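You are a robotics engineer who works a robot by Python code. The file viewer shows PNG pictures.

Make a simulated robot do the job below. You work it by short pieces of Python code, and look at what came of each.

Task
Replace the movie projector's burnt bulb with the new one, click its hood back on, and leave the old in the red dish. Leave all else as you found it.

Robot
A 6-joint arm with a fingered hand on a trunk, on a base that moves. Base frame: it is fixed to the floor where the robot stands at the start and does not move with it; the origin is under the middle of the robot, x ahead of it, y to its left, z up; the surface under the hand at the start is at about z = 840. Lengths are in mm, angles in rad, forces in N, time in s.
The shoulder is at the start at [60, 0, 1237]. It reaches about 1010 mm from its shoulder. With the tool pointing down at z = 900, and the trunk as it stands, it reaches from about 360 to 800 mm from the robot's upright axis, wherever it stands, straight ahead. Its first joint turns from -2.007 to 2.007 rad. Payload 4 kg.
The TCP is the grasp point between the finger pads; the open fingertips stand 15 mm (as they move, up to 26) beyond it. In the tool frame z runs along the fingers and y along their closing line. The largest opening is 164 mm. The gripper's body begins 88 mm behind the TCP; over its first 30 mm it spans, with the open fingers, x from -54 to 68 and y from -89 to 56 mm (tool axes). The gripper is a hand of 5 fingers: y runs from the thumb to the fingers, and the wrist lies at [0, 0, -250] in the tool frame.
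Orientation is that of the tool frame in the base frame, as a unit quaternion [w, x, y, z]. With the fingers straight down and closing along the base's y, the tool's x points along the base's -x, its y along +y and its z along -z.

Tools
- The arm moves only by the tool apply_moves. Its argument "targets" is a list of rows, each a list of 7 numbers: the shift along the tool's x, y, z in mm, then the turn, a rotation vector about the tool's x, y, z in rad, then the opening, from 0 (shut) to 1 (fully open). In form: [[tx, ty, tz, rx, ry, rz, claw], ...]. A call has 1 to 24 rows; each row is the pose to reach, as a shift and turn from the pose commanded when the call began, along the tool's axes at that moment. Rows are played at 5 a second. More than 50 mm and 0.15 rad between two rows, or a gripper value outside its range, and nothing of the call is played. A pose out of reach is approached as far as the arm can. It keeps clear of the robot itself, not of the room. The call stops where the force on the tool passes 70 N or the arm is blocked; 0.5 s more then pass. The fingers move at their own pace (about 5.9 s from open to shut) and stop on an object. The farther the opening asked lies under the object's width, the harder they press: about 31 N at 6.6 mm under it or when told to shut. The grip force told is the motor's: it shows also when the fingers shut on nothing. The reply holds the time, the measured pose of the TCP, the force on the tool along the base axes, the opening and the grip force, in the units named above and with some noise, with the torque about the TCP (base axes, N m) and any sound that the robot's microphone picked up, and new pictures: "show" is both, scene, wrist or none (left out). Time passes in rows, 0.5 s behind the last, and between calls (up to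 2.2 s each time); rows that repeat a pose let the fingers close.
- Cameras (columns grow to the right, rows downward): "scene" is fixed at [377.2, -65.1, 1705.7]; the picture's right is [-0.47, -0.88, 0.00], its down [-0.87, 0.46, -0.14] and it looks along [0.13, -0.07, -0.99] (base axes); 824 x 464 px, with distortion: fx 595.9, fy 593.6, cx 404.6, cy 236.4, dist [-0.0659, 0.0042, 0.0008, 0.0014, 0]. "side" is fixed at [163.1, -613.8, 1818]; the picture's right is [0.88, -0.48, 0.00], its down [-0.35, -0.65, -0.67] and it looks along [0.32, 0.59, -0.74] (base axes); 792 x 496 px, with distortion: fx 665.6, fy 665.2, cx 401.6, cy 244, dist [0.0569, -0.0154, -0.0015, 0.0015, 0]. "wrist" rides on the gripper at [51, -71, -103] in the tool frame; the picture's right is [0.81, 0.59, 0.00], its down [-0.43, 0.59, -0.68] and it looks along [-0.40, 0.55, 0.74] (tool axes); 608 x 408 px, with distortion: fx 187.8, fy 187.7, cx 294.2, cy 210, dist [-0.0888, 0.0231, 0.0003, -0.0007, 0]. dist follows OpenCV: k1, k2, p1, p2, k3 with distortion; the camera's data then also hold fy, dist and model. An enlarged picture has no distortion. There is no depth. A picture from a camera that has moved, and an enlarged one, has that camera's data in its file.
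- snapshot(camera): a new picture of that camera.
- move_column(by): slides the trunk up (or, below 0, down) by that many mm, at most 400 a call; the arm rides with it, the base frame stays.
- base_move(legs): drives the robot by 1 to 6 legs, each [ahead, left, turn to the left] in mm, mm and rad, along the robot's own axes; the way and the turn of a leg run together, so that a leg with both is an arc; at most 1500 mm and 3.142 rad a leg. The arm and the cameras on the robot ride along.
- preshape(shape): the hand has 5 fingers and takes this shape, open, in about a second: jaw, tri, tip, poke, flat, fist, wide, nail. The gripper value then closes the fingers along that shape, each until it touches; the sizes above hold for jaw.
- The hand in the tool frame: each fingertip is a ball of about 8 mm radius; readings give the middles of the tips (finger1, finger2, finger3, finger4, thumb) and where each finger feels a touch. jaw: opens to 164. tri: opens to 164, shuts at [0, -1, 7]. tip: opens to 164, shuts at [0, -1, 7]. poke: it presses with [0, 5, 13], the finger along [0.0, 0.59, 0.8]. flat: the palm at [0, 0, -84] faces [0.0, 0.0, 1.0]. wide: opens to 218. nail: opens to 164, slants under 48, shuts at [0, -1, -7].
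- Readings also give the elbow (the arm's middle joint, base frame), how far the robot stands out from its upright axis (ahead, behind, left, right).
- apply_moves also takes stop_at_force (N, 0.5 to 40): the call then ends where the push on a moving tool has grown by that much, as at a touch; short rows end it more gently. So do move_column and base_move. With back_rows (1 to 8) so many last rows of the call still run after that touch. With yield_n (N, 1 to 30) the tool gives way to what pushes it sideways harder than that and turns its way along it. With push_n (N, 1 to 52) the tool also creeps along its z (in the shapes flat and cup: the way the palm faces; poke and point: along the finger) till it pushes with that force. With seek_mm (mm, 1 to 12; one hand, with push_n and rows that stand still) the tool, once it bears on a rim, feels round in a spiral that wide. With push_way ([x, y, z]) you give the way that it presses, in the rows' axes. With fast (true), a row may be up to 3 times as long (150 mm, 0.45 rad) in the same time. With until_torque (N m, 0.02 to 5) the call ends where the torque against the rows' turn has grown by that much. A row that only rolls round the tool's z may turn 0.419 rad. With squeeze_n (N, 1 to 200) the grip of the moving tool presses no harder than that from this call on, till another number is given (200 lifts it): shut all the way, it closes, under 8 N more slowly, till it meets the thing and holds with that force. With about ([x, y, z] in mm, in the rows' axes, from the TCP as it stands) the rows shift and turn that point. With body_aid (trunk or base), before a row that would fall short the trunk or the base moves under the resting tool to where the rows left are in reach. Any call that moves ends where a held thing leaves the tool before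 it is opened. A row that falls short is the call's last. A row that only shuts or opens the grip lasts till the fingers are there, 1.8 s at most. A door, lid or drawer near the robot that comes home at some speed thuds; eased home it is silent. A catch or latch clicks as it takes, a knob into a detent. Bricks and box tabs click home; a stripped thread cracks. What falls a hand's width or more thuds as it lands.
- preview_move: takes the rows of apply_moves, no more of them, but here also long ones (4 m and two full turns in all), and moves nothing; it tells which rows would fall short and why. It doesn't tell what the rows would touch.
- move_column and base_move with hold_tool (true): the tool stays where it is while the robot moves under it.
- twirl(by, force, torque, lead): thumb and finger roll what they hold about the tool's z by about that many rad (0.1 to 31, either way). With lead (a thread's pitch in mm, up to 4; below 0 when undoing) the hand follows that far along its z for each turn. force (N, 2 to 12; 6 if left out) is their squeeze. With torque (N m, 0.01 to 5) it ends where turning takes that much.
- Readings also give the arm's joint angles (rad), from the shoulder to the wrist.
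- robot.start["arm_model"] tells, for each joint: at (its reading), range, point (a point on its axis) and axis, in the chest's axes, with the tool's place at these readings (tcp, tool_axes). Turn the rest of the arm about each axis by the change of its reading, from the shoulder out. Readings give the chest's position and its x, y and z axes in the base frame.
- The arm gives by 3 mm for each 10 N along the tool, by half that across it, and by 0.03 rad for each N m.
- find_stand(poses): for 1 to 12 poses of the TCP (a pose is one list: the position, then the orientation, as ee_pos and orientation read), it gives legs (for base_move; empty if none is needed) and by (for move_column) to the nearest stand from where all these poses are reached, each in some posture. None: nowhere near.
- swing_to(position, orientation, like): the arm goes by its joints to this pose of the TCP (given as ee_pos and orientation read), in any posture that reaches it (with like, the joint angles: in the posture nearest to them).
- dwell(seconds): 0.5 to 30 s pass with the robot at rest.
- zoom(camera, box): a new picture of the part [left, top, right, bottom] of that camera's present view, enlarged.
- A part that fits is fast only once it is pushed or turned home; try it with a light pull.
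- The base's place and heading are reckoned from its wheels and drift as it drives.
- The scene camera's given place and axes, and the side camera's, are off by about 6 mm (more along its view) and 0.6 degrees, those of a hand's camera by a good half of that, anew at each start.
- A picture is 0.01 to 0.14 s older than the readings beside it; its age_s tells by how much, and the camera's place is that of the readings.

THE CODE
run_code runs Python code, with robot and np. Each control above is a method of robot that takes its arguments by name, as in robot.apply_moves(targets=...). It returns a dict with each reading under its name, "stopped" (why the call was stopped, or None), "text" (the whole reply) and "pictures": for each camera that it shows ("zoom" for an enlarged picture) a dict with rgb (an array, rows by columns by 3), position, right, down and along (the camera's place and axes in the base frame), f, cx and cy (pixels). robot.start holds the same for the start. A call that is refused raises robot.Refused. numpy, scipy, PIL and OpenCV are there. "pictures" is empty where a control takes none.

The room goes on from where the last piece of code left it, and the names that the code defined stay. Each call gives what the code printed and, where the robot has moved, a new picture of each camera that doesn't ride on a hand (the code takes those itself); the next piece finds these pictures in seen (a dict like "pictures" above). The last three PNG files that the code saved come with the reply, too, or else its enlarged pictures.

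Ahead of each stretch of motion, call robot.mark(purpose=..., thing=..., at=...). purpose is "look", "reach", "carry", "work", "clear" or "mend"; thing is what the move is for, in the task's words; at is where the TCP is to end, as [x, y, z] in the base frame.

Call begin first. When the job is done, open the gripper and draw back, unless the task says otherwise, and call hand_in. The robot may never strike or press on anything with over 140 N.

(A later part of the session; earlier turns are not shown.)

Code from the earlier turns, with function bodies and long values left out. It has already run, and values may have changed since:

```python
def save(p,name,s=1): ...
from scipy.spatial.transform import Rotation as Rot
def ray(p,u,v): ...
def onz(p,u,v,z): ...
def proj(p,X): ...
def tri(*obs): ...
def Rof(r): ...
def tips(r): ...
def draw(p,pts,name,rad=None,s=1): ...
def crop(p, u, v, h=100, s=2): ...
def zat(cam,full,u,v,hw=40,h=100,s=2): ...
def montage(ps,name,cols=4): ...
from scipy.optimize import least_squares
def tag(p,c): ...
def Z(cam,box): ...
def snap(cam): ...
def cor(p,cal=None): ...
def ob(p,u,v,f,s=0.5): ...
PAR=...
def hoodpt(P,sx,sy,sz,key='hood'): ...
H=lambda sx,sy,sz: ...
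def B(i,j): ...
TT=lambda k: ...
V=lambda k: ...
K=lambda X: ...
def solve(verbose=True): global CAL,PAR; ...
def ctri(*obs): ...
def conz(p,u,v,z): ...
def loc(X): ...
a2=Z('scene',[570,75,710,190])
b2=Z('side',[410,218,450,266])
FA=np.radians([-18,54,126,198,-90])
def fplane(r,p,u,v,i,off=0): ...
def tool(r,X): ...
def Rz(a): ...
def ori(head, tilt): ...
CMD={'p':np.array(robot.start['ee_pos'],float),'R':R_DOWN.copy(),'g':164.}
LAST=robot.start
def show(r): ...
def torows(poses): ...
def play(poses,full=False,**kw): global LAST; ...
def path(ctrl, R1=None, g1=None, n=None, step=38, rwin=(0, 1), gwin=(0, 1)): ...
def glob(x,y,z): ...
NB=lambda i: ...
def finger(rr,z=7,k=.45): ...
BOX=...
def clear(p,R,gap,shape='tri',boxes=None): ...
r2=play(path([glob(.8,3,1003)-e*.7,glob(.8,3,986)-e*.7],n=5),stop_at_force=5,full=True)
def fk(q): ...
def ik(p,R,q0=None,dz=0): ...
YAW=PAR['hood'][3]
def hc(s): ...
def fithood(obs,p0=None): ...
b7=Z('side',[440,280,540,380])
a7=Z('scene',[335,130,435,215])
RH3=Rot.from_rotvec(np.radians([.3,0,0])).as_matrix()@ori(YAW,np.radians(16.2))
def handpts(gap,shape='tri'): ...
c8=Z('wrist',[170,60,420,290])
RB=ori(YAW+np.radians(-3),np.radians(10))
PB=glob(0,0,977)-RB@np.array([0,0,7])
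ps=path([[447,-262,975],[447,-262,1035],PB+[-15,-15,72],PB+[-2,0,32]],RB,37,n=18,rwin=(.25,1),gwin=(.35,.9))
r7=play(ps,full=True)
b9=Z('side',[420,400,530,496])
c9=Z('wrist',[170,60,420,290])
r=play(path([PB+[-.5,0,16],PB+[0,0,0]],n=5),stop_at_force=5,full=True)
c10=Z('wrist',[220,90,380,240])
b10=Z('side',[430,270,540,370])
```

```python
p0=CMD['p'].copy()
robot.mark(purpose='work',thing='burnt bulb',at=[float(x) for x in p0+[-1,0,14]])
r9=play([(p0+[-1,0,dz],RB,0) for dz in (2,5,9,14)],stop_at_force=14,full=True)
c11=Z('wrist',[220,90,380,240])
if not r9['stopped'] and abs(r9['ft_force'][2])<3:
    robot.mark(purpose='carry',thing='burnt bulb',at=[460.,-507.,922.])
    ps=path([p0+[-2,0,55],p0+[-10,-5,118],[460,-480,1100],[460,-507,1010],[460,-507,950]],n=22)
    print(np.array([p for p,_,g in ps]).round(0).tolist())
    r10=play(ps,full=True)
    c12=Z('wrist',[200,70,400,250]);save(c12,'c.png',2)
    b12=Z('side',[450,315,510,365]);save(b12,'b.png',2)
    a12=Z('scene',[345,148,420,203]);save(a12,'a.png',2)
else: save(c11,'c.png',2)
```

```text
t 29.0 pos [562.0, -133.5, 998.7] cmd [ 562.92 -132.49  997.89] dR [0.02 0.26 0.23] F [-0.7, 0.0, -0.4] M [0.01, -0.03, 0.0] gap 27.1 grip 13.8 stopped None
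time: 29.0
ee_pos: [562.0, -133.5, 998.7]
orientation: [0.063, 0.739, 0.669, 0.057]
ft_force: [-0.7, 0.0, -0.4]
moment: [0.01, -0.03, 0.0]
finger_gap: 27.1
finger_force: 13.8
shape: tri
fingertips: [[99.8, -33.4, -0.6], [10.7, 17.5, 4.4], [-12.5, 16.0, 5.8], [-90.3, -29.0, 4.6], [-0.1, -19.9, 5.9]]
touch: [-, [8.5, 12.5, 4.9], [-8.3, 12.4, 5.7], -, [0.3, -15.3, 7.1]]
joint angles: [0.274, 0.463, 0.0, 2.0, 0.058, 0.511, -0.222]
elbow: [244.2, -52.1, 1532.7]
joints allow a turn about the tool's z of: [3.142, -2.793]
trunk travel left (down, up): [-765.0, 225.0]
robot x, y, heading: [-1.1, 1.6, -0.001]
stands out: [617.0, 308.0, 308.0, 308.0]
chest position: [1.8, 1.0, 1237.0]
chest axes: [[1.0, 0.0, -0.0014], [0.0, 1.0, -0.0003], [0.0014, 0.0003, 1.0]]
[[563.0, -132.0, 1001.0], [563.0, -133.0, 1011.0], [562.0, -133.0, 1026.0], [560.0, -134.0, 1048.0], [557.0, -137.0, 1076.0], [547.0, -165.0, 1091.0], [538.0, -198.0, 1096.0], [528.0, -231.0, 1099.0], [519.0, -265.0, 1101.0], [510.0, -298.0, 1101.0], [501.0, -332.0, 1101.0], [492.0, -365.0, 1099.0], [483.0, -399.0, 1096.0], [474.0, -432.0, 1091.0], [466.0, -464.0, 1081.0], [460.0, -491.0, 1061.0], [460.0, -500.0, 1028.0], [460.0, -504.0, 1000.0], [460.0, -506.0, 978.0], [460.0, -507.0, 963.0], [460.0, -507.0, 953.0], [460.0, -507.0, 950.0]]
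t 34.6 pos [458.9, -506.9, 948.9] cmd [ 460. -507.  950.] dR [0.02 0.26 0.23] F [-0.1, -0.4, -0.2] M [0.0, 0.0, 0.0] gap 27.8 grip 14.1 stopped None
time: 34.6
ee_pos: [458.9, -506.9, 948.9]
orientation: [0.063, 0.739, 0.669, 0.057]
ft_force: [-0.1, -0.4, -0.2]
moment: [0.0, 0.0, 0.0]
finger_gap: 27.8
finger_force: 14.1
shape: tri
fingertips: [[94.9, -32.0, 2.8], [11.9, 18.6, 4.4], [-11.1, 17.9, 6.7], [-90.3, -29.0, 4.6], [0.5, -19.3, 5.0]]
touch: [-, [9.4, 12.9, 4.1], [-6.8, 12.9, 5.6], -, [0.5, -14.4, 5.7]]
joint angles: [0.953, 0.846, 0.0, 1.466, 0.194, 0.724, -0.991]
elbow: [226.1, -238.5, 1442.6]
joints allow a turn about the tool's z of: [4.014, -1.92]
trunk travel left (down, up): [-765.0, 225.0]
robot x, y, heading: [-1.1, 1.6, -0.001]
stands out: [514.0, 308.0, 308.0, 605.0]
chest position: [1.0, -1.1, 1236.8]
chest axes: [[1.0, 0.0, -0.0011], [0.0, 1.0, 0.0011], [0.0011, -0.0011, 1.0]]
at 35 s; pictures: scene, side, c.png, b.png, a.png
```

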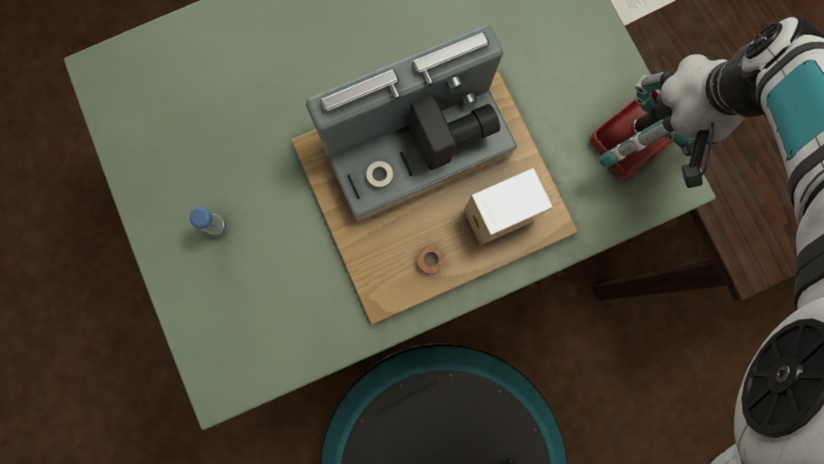

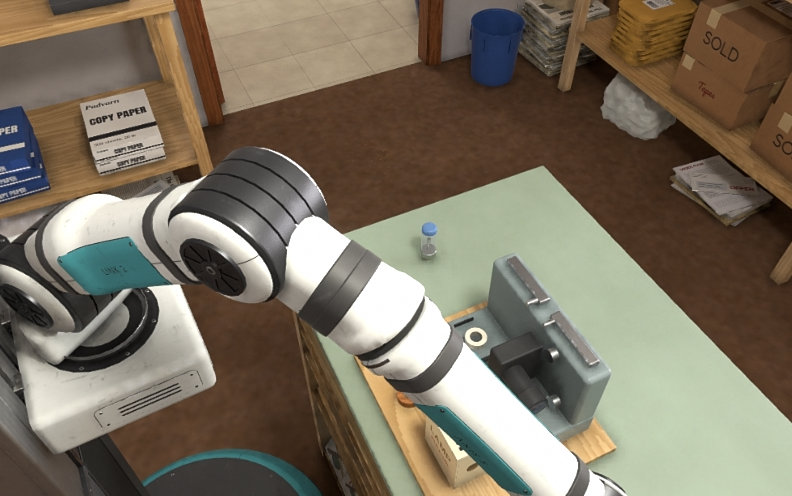

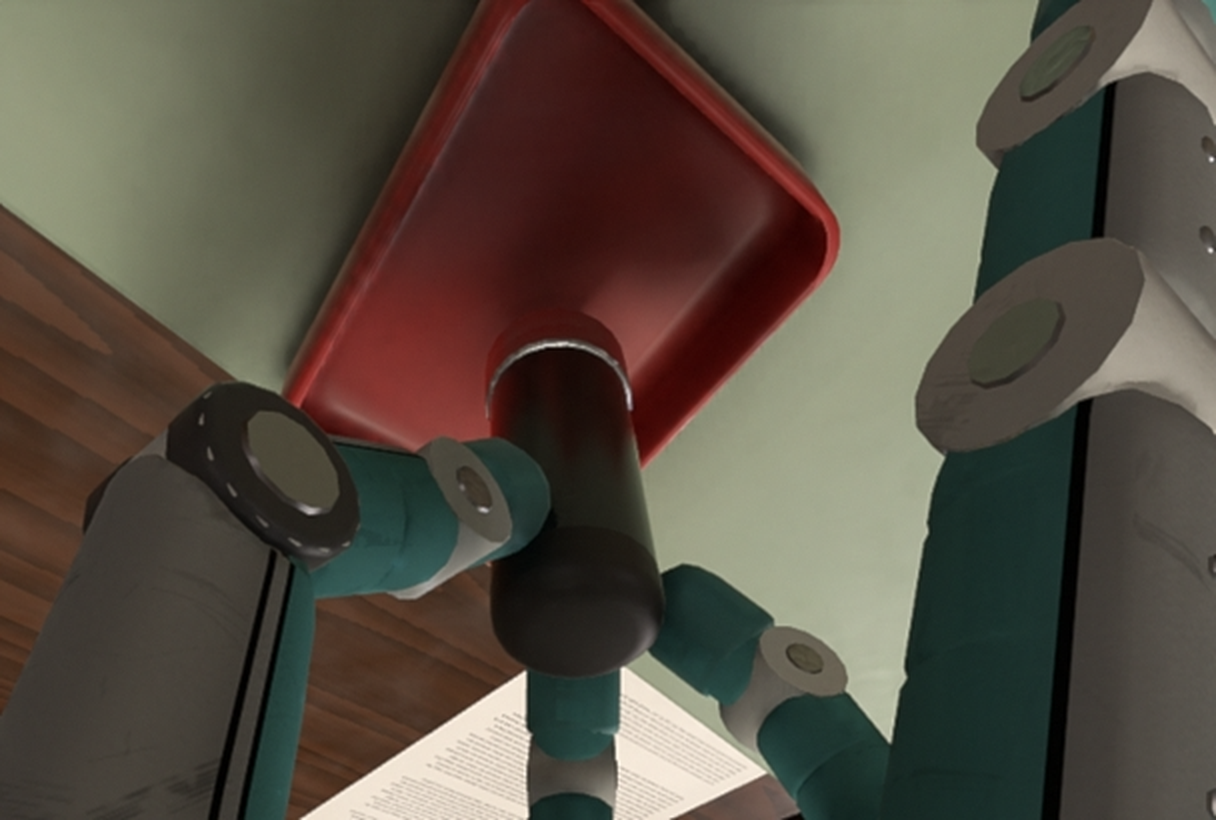

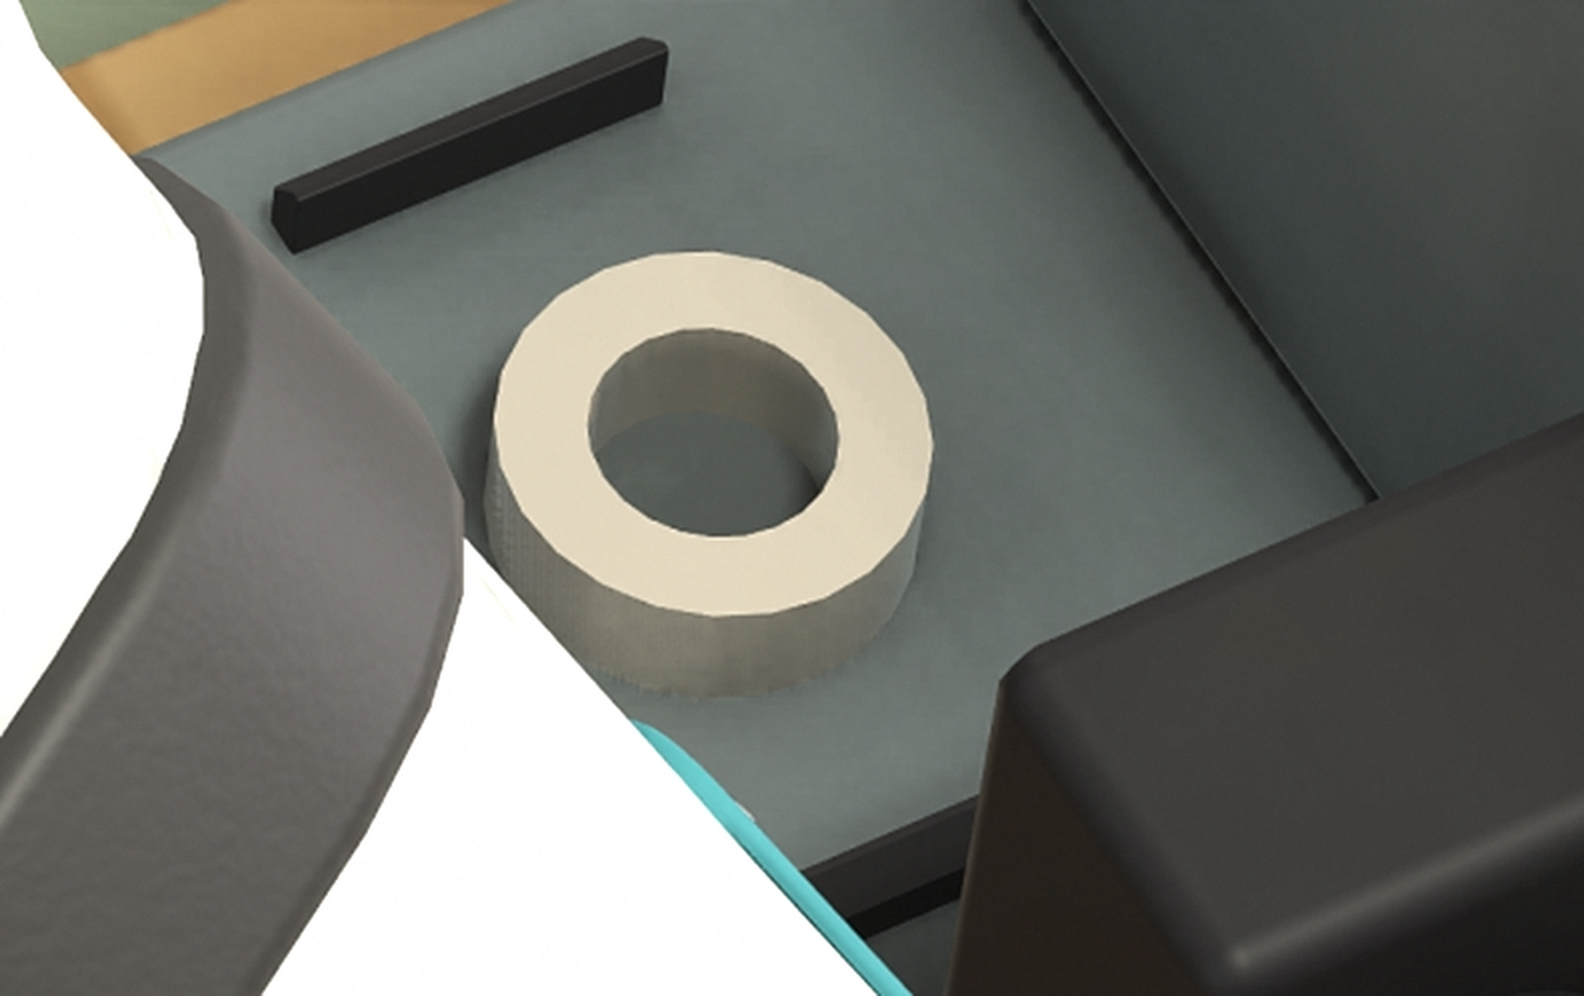

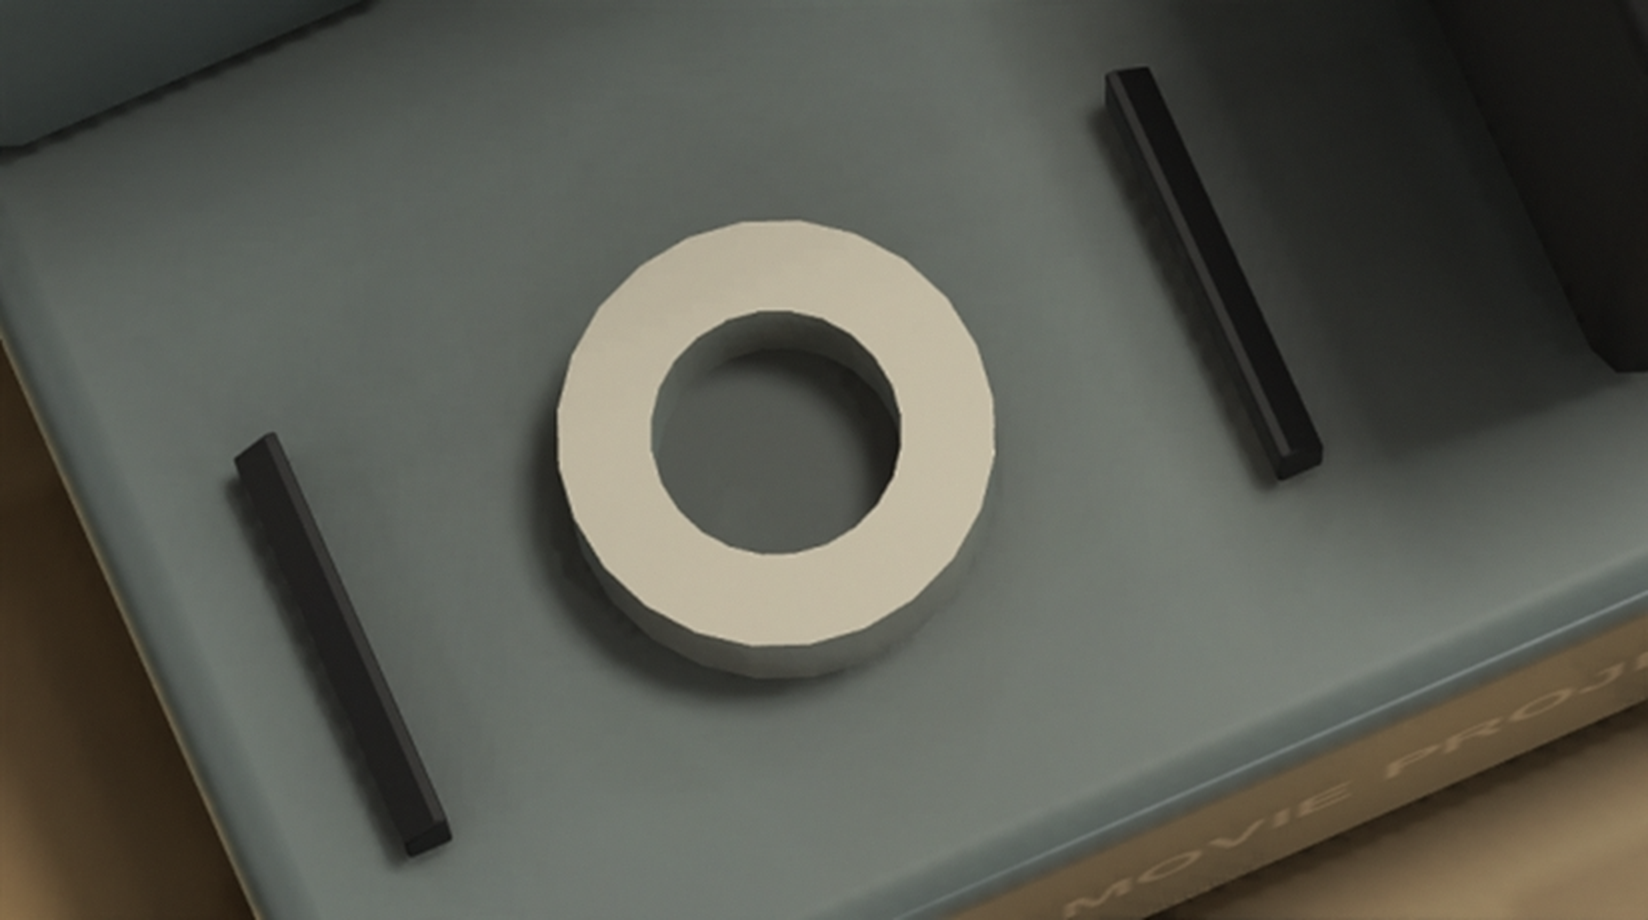

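```python
SK,e=ctri((a12,776.5/2,432.5/2),(b12,713.5/2,433.5/2));print('socket',SK,loc(SK),e,'hole',250/2/a12['f']*((SK-cor(a12)['position'])@a12['along']))
NBP=np.r_[PAR['nb'][:2],0]
def axdist(p,u,v,P,a):
    o,d=ray(cor(p),u,v);n=np.cross(d,a);return (o-P)@n/np.linalg.norm(n)
def cylz(p,u,v,P,a,rad,far=False):
    o,d=ray(cor(p),u,v);w=o-P;wp=w-a*(w@a);dp=d-a*(d@a)
    t=np.roots([dp@dp,2*wp@dp,wp@wp-rad**2]).real;t=t.max() if far else t.min();return (w+t*d)@a
up=np.array([0,0,1.])
for n,l,rr in [('cap',(617,240),(939,230)),('glass',(611,450),(926,450)),('collar',(593,700),(921,690))]: print(n,axdist(b2,l[0]/2,l[1]/2,NBP,up),axdist(b2,rr[0]/2,rr[1]/2,NBP,up))
print('cap edge',cylz(b2,776/2,380/2,NBP,up,14.3),'rim',cylz(b2,765/2,766/2,NBP,up,14.8),'collar bottom',cylz(b2,755/2,853/2,NBP,up,15),'base',[cylz(b2,752/2,871/2,NBP,up,x) for x in (8,9,9.5)],'top',cylz(b2,775/2,87/2,NBP,up,12.3,True))
print([ (conz(b2,u/2,v/2,839)-NBP) for u,v in [(668,836),(700,858),(752,871),(800,864),(832,846)]])
a13=Z('scene',[600,70,720,170]);save(a13,'a.png',2)
c13=Z('wrist',[260,125,330,225]);save(c13,'c.png',2)
```

```text
socket [ 562.83 -132.58  915.01] [ -0.5    0.01 915.01] [0.1, 0.1] hole 20.414611798750634
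cap -14.416413124640052 14.425587262999404
glass -14.395148047078035 14.339810180458707
collar -15.38111956010769 15.094639989305218
cap edge 916.4488056609285 rim 864.6769892924647 collar bottom 852.6472682028127 base [np.float64(841.9766051014902), np.float64(843.1344385001731), np.float64(843.713347984156)] top 926.5885808062172
[array([ -7.53,   2.92, 839.  ]), array([ -6.26,  -0.91, 839.  ]), array([ -2.79,  -4.66, 839.  ]), array([  1.6 ,  -6.08, 839.  ]), array([  5.37,  -5.6 , 839.  ])]
at 35 s; pictures: a.png, c.png
```

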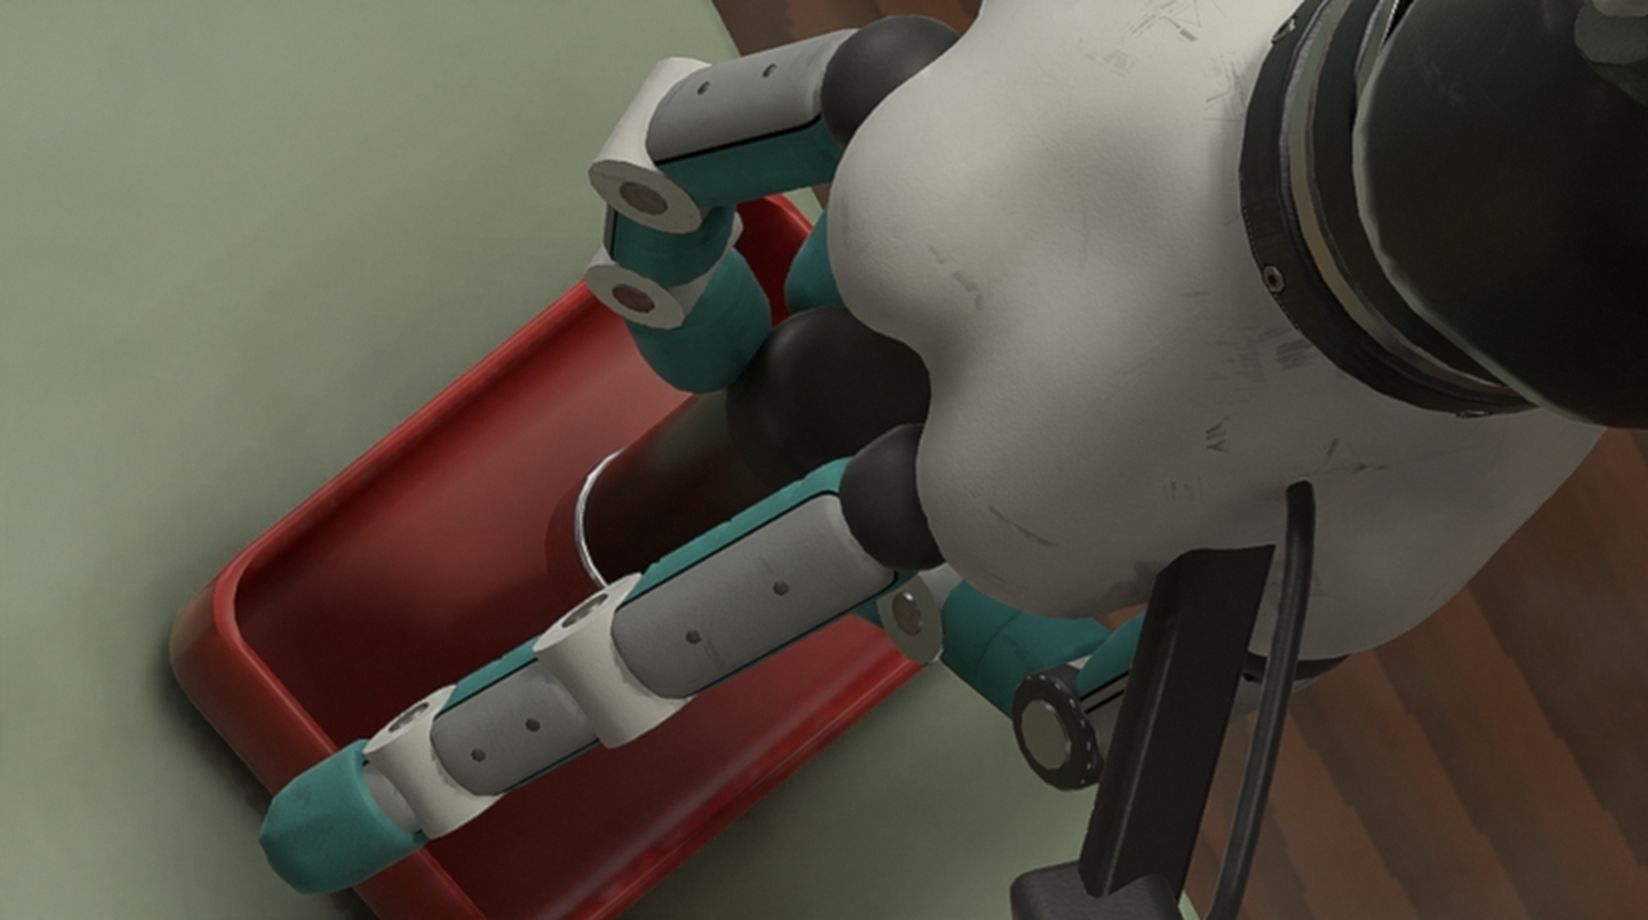

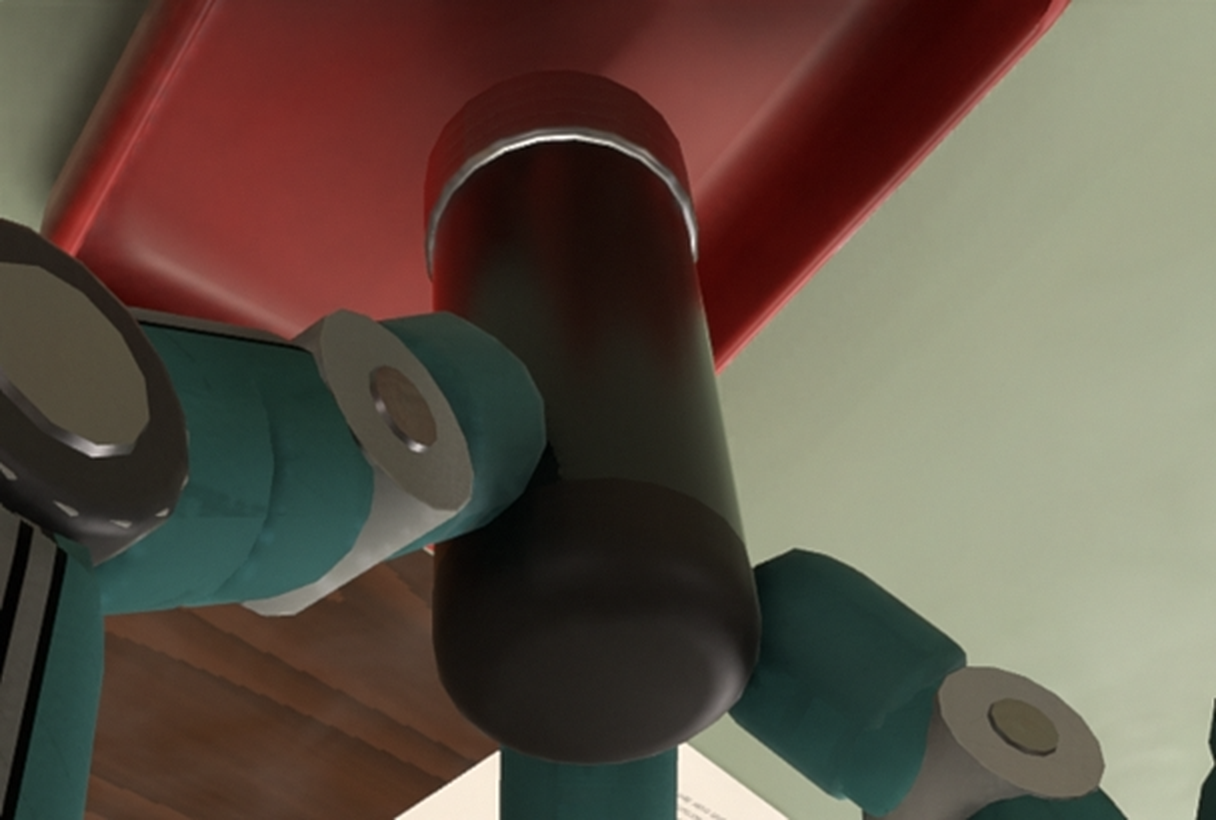

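```python
BM={'rim':(24,14.8),'cb':(12,15.1),'cap':(75.8,14.4)}
def fitbulb(obs,r=None,P0=None):
    r=r or LAST
    rs=[(ray(cor(p),u/2,v/2),k) for p,k,pts in obs for u,v in pts]
    def un(x): a=np.r_[x[3:5],1];return x[:3],a/np.linalg.norm(a)
    def f(x):
        P,a=un(x);o_=[]
        for (o,d),k in rs:
            if k=='sil': n=np.cross(d,a);o_.append(abs((o-P)@n)/np.linalg.norm(n)-14.35)
            else:
                h,rad=BM[k];C=P+a*h;X=o+d*((C-o)@a)/(d@a);o_.append(np.linalg.norm(X-C)-rad)
        return np.array(o_)
    s=least_squares(f,np.r_[np.array(r['ee_pos'])-[0,0,80] if P0 is None else P0,0,0],x_scale=[1,1,1,.01,.01]);P,a=un(s.x)
    print('foot',P,'grip pt',P+a*74,'tool',tool(r,P+a*74),'lean of top deg',np.degrees(s.x[3:]),'rms',s.fun.std().round(2),'sd',np.sqrt(np.diag(np.linalg.inv(s.jac.T@s.jac)))*.15*[1,1,1,57,57])
    return P,a
ow=[(c13,'rim',[(430,245),(442,197),(470,163),(505,143),(560,134),(610,143),(650,165),(680,198),(694,240)]),(c13,'cb',[(445,125),(480,92),(525,73),(565,70),(610,79),(650,106),(675,140)]),(c13,'cap',[(560,479),(610,478),(660,486),(700,502),(730,527)]),(c13,'sil',[(433,300),(433,600),(703,290),(722,400),(742,510)])]
fitbulb(ow)
bP,ba=fitbulb(ow+[(a13,'rim',[(612,457),(590,480),(580,515),(584,550),(602,584)]),(a13,'sil',[(640,437),(690,400)]),(a13,'cap',[(726,410),(740,455),(765,485)])])
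```

```text
foot [ 460.97 -504.25  871.6 ] grip pt [ 460.27 -506.1   945.57] tool [0.93 0.7  3.5 ] lean of top deg [-0.54 -1.44] rms 0.18 sd [0.2  0.14 0.56 0.18 0.14]
foot [ 461.37 -504.54  869.77] grip pt [ 461.27 -505.87  943.76] tool [1.26 1.35 5.45] lean of top deg [-0.07 -1.03] rms 0.97 sd [0.09 0.08 0.17 0.11 0.08]
at 35 s; pictures: none, as the robot has not moved
```

```python
RD=Rot.from_rotvec(np.radians([-1.3,.3,0])).as_matrix()@RB
r11=play([(np.array([460,-507,z]),RD,0) for z in (944,937,931,927,924.5,923,921.5,920,918.5,917)],stop_at_force=2,full=True)
c14=Z('wrist',[200,70,400,250]);save(c14,'c.png',2)
```

```text
t 37.0 pos [458.8, -508.5, 922.2] cmd [ 458.8 -508.5  922.2] dR [0.19 0.01 0.21] F [-0.2, -0.3, -0.3] M [0.0, 0.02, -0.01] gap 28.0 grip 17.0 stopped stopped in row 9: the force on the tool changed by as much as was asked; the commanded pose now lies on the row's line, as far along as the tool got
time: 37.0
ee_pos: [458.8, -508.5, 922.2]
orientation: [0.07, 0.738, 0.669, 0.05]
ft_force: [-0.2, -0.3, -0.3]
moment: [0.0, 0.02, -0.01]
finger_gap: 28.0
finger_force: 17.0
shape: tri
fingertips: [[94.9, -32.0, 2.8], [11.9, 18.6, 4.4], [-11.3, 16.4, 5.5], [-90.3, -29.0, 4.6], [0.5, -19.3, 5.0]]
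touch: [-, [8.7, 12.9, 5.5], [-7.2, 11.9, 5.7], -, [0.1, -13.8, 5.6]]
joint angles: [0.949, 0.89, 0.0, 1.466, 0.187, 0.667, -0.991]
elbow: [233.0, -241.4, 1428.1]
joints allow a turn about the tool's z of: [4.014, -1.92]
trunk travel left (down, up): [-765.0, 225.0]
robot x, y, heading: [-1.1, 1.6, -0.001]
stands out: [515.0, 308.0, 308.0, 607.0]
chest position: [1.0, -1.2, 1236.7]
chest axes: [[1.0, 0.0, -0.0011], [0.0, 1.0, 0.0012], [0.0011, -0.0012, 1.0]]
stopped in row 9: the force on the tool changed by as much as was asked; the commanded pose now lies on the row's line, as far along as the tool got
at 37 s; pictures: scene, side, c.png
```

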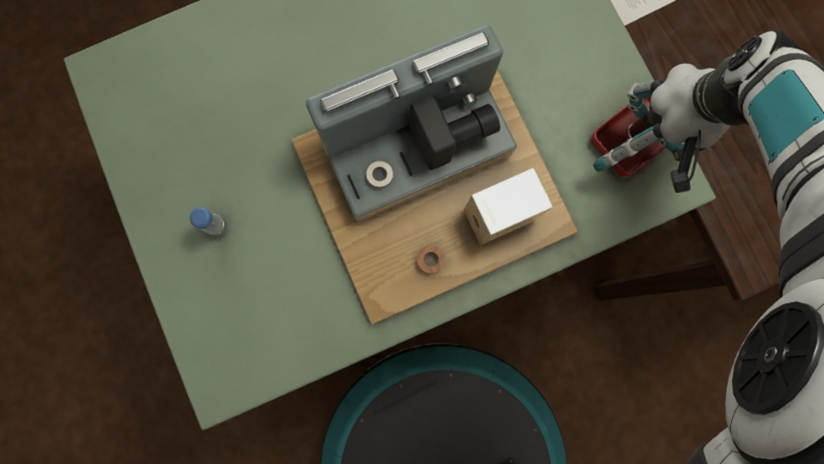

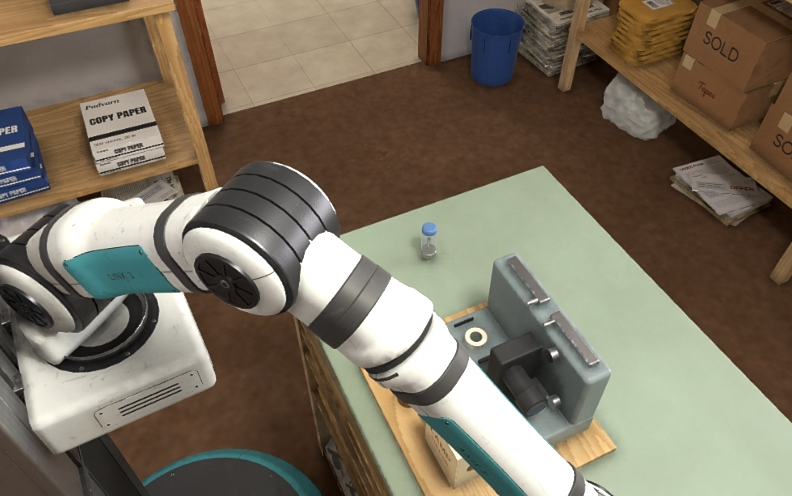

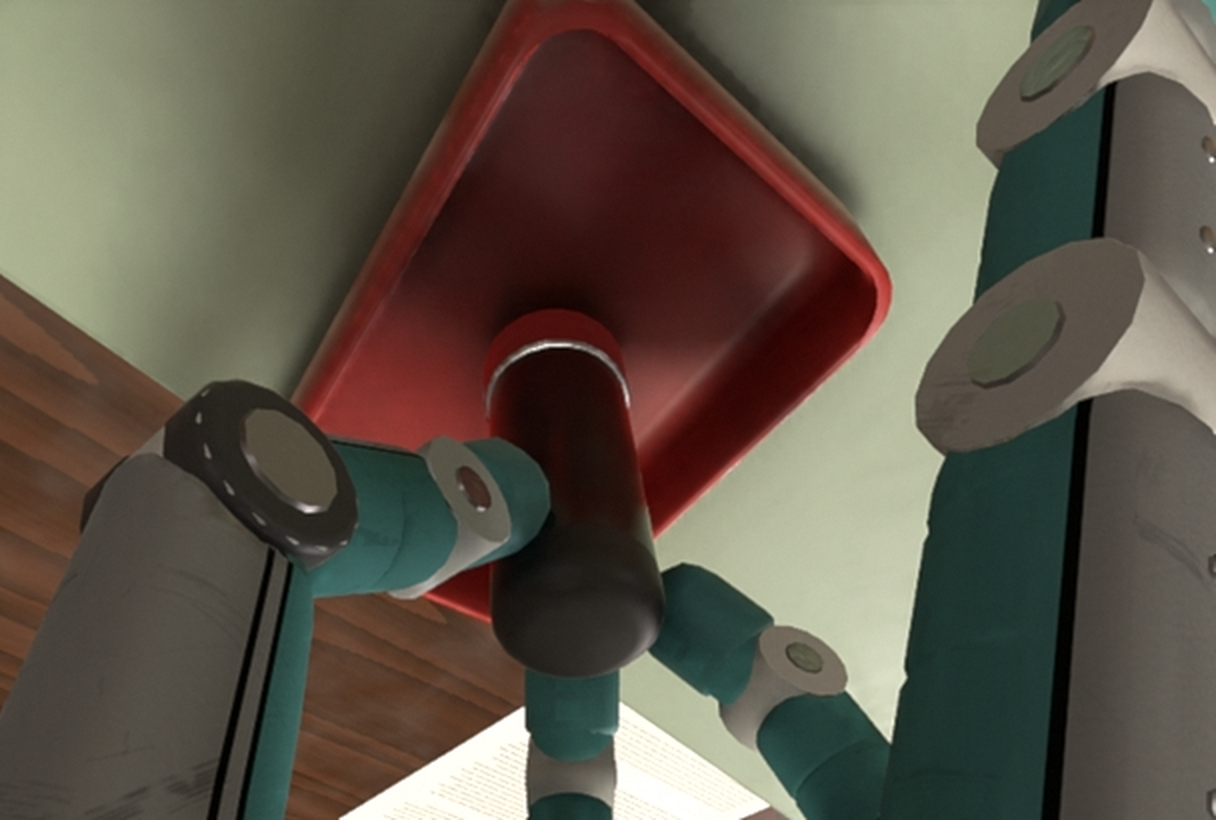

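```python
CMD['p']=np.array([460,-507,922.5])
robot.mark(purpose='clear',thing='burnt bulb',at=[460.,-507.,970.])
p=CMD['p']-[0,0,.6]
r12=play([(p,RD,0),(p,RD,46),(p,RD,46)],full=True)
c15=Z('wrist',[200,70,400,250]);save(c15,'c.png',2)
```

```text
t 39.1 pos [458.7, -506.7, 922.3] cmd [ 460.  -507.   921.9] dR [0.19 0.01 0.21] F [0.0, 0.4, -0.6] M [0.01, 0.0, -0.02] gap 45.7 grip 0.0 stopped None
time: 39.1
ee_pos: [458.7, -506.7, 922.3]
orientation: [0.07, 0.738, 0.669, 0.05]
ft_force: [0.0, 0.4, -0.6]
mean force: [0.12, -0.06, 0.28]
moment: [0.01, 0.0, -0.02]
finger_gap: 45.7
finger_force: 0.0
shape: tri
fingertips: [[111.9, -37.0, -10.0], [17.9, 25.4, 6.5], [-18.6, 25.6, 6.0], [-112.3, -36.7, -10.2], [0.4, -30.7, 7.8]]
joint angles: [0.949, 0.888, 0.0, 1.468, 0.187, 0.665, -0.991]
elbow: [233.2, -246.5, 1429.5]
joints allow a turn about the tool's z of: [4.014, -1.92]
trunk travel left (down, up): [-765.0, 225.0]
robot x, y, heading: [-1.1, 1.6, -0.001]
stands out: [520.0, 308.0, 308.0, 629.0]
chest position: [1.0, -1.2, 1236.8]
chest axes: [[1.0, 0.0, -0.0011], [0.0, 1.0, 0.0012], [0.0011, -0.0012, 1.0]]
at 39 s; pictures: scene, side, c.png
```

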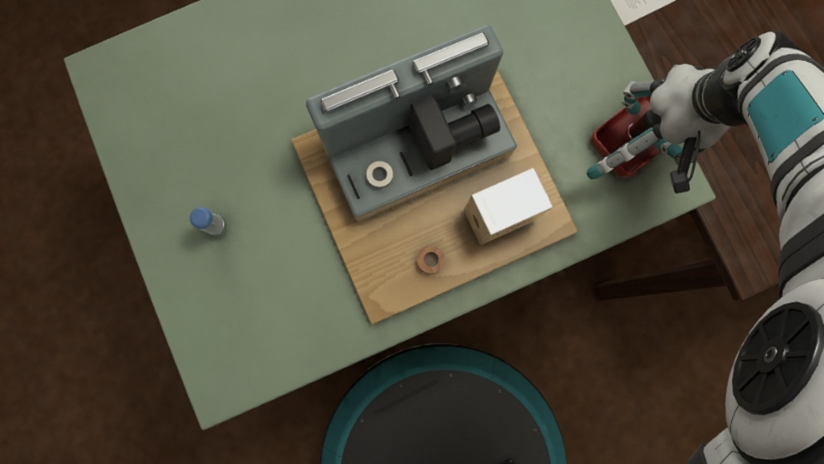

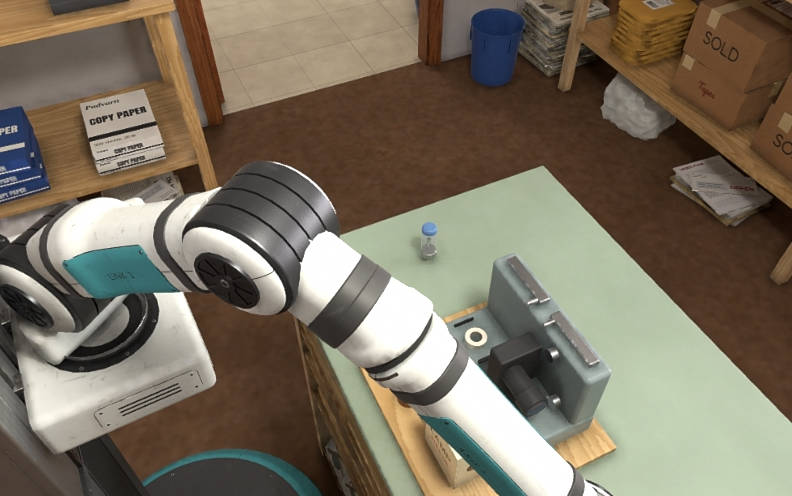

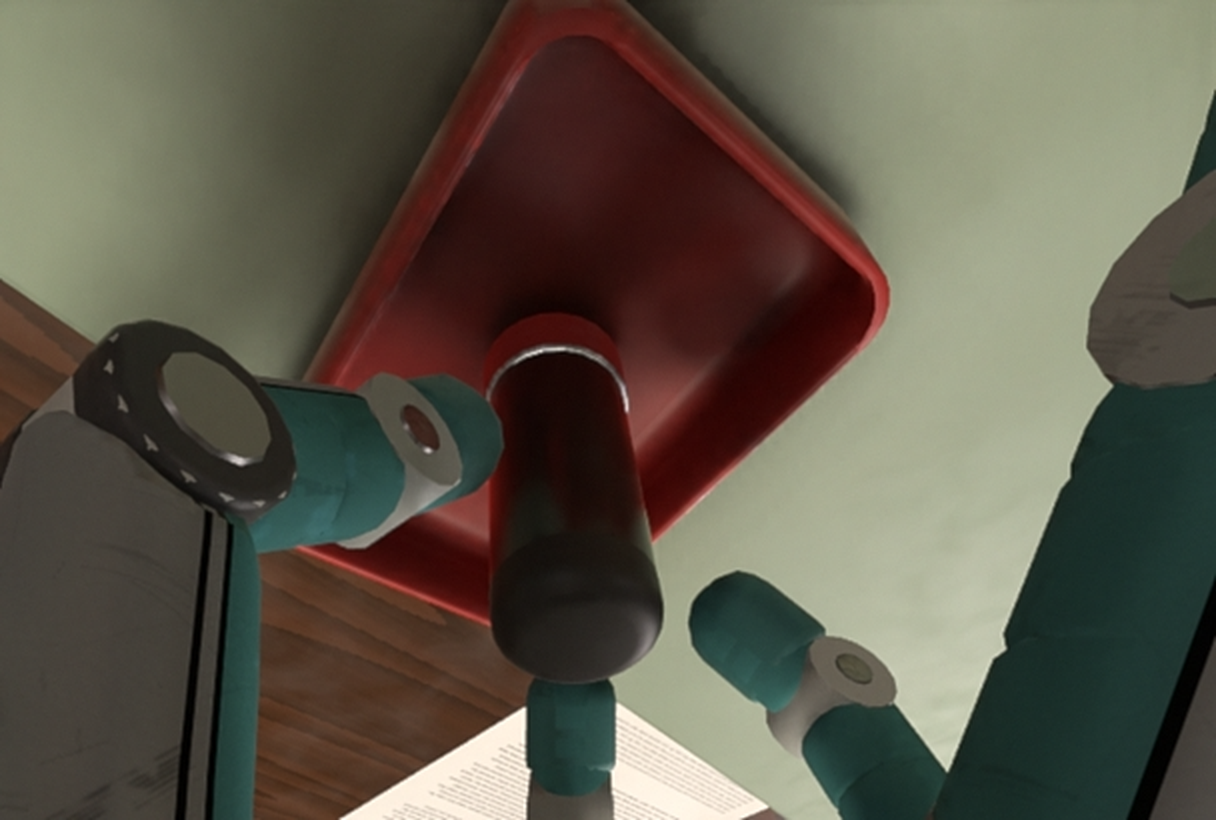

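```python
PN=np.r_[PAR['nb'][:2],915]-RB@np.array([0,0,7])
ps=path([[460,-507,965],[460,-507,1040],[500,-80,1050],PN+[0,0,95],PN+[.7,0,36]],RB,42,n=24,rwin=(.2,.9),gwin=(.5,.6))
print(np.array([p for p,_,g in ps]).round(0).tolist())
print([clear(p,R,g) for p,R,g in ps[8:20]])
robot.mark(purpose='reach',thing='new bulb',at=[float(x) for x in PN])
r13=play(ps,full=True)
c16=Z('wrist',[250,110,330,210]);save(c16,'c.png',2)
a16=Z('scene',[590,75,710,190]);save(a16,'a.png')
```

```text
[[460.0, -507.0, 925.0], [460.0, -507.0, 936.0], [460.0, -507.0, 954.0], [460.0, -507.0, 979.0], [460.0, -504.0, 1011.0], [463.0, -470.0, 1028.0], [467.0, -428.0, 1036.0], [471.0, -385.0, 1041.0], [475.0, -343.0, 1043.0], [479.0, -300.0, 1045.0], [484.0, -257.0, 1046.0], [489.0, -215.0, 1046.0], [496.0, -172.0, 1046.0], [504.0, -130.0, 1045.0], [515.0, -89.0, 1044.0], [528.0, -48.0, 1041.0], [545.0, -8.0, 1037.0], [566.0, 28.0, 1031.0], [586.0, 61.0, 1020.0], [601.0, 85.0, 1006.0], [610.0, 100.0, 988.0], [614.0, 107.0, 972.0], [615.0, 108.0, 961.0], [615.0, 108.0, 958.0]]
[{}, {}, {}, {}, {}, {}, {}, {}, {}, {}, {}, {}]
t 44.9 pos [613.6, 106.5, 956.4] cmd [614.88 108.02 957.89] dR [-0.2   0.02 -0.2 ] F [0.7, 0.2, 0.4] M [-0.01, 0.02, -0.01] gap 42.8 grip 0.0 stopped None
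time: 44.9
ee_pos: [613.6, 106.5, 956.4]
orientation: [0.066, 0.741, 0.666, 0.057]
ft_force: [0.7, 0.2, 0.4]
moment: [-0.01, 0.02, -0.01]
finger_gap: 42.8
finger_force: 0.0
shape: tri
fingertips: [[112.4, -36.3, -11.8], [17.4, 23.1, 6.3], [-18.3, 23.7, 6.3], [-113.1, -36.2, -10.8], [-0.1, -28.7, 6.9]]
joint angles: [-0.216, 0.632, 0.0, 1.841, -0.12, 0.506, 0.422]
elbow: [296.8, 50.4, 1497.3]
joints allow a turn about the tool's z of: [2.618, -3.316]
trunk travel left (down, up): [-765.0, 225.0]
robot x, y, heading: [-1.1, 1.6, -0.001]
stands out: [673.0, 308.0, 308.0, 308.0]
chest position: [1.0, 1.2, 1236.7]
chest axes: [[1.0, 0.0, -0.0017], [0.0, 1.0, -0.0012], [0.0017, 0.0012, 1.0]]
at 45 s; pictures: scene, side, c.png, a.png
```

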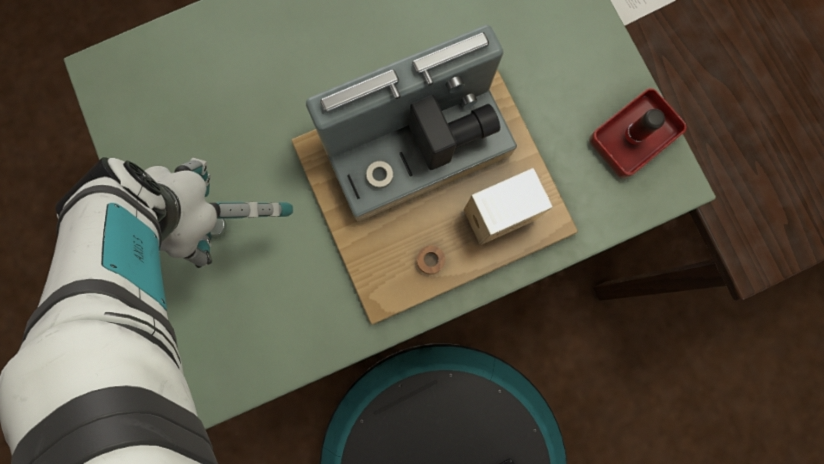

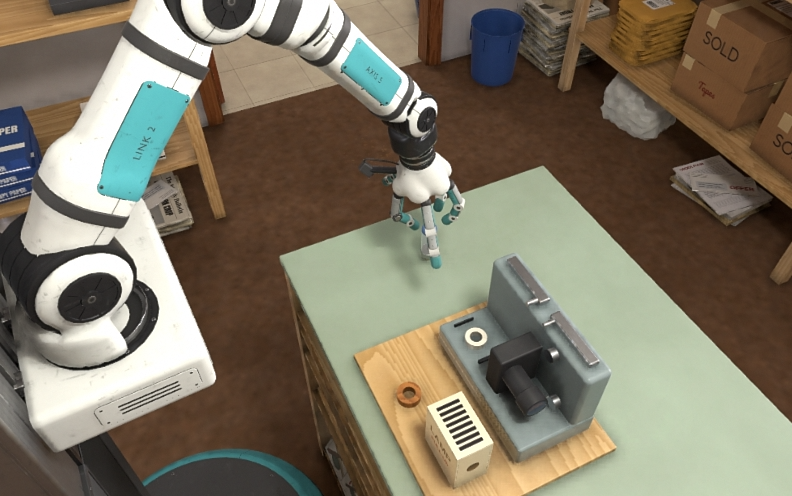

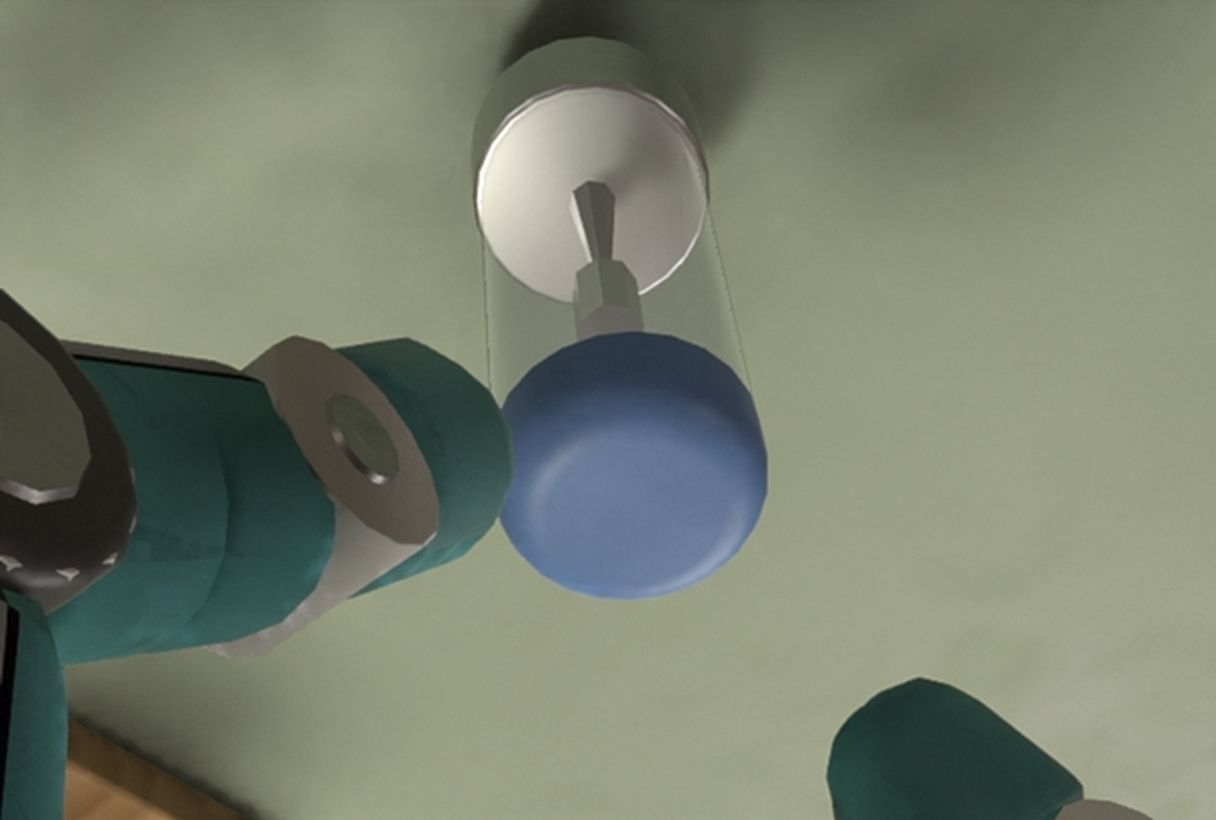

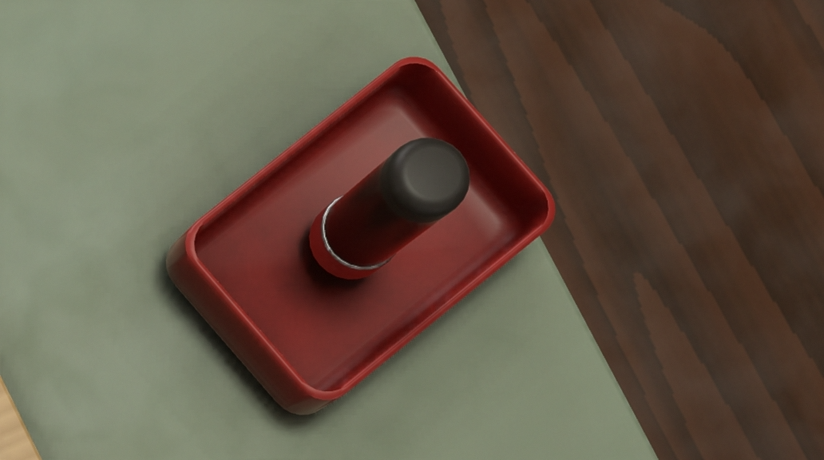

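```python
ow=[(c16,'rim',[(479,200),(490,150),(520,108),(560,89),(600,86),(650,99),(685,130),(705,180),(700,230),(670,274),(560,301),(520,283),(490,245)]),(c16,'cb',[(500,75),(540,46),(590,37),(630,46),(665,68)]),(c16,'cap',[(520,382),(555,351),(600,334),(640,332),(690,344),(730,372)]),(c16,'sil',[(484,260),(490,370),(715,235),(745,370)])]
nP,na=fitbulb(ow,P0=np.array([615,108,841.]))
print(conz(c16,592/2,194/2,865),PN)
ow=[(c15,'rim',[(491,392),(505,366),(530,351),(555,348),(585,353),(610,371),(624,400)]),(c15,'cb',[(500,337),(525,318),(555,313),(585,319),(608,337)]),(c15,'cap',[(510,558),(540,537),(575,532),(610,538),(640,557)]),(c15,'sil',[(490,500),(490,600),(634,450),(649,530)])]
fitbulb(ow,r12)
```

```text
foot [615.23 109.65 839.82] grip pt [615.37 109.05 913.82] tool [ 2.87 -5.93 42.18] lean of top deg [ 0.11 -0.46] rms 0.15 sd [0.16 0.13 0.4  0.1  0.1 ]
[614.04 110.41 865.  ] [614.18 108.02 921.89]
foot [ 462.51 -509.01  842.64] grip pt [ 463.41 -510.44  916.62] tool [-3.14  4.01  6.52] lean of top deg [ 0.7 -1.1] rms 0.3 sd [0.24 0.16 0.63 0.18 0.18]
at 45 s; pictures: none, as the robot has not moved
```

```python
PNc=np.array([614.9,109.4,921.5])
r=play(path([PNc+[0,0,18],PNc],None,38,n=5,gwin=(.6,1)))
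r14=play([(PNc,RB,31),(PNc,RB,0)],squeeze_n=18,full=True)
c17=Z('wrist',[260,125,330,225]);save(c17,'c.png',2)
```

```text
t 46.4 pos [613.1, 109.2, 920.8] cmd [614.9 109.4 921.5] dR [-0.28 -0.06 -0.2 ] F [-0.7, -0.5, 0.7] M [-0.04, -0.01, 0.0] gap 38.2 grip 0.0 stopped None
t 48.0 pos [613.4, 108.5, 921.9] cmd [614.9 109.4 921.5] dR [-0.2   0.02 -0.2 ] F [0.7, -0.6, 0.0] M [0.0, 0.0, -0.01] gap 32.5 grip 18.0 stopped None
time: 48.0
ee_pos: [613.4, 108.5, 921.9]
orientation: [0.066, 0.741, 0.666, 0.057]
ft_force: [0.7, -0.6, 0.0]
mean force: [0.22, -0.04, -0.02]
moment: [0.0, 0.0, -0.01]
finger_gap: 32.5
finger_force: 18.0
shape: tri
fingertips: [[100.6, -33.9, -1.2], [12.1, 17.0, 3.4], [-12.1, 16.3, 5.0], [-100.0, -32.5, 1.0], [0.0, -18.9, 2.8]]
touch: [-, [7.6, 11.5, 3.8], [-9.4, 12.1, 4.0], -, [-0.7, -14.4, 4.6]]
joint angles: [-0.218, 0.709, 0.0, 1.826, -0.136, 0.445, 0.442]
elbow: [314.3, 58.7, 1477.2]
joints allow a turn about the tool's z of: [2.443, -3.316]
trunk travel left (down, up): [-765.0, 225.0]
robot x, y, heading: [-1.1, 1.6, -0.001]
stands out: [669.0, 308.0, 308.0, 308.0]
chest position: [1.1, 1.3, 1236.7]
chest axes: [[1.0, 0.0, -0.0018], [0.0, 1.0, -0.0013], [0.0018, 0.0013, 1.0]]
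at 48 s; pictures: scene, side, c.png
```

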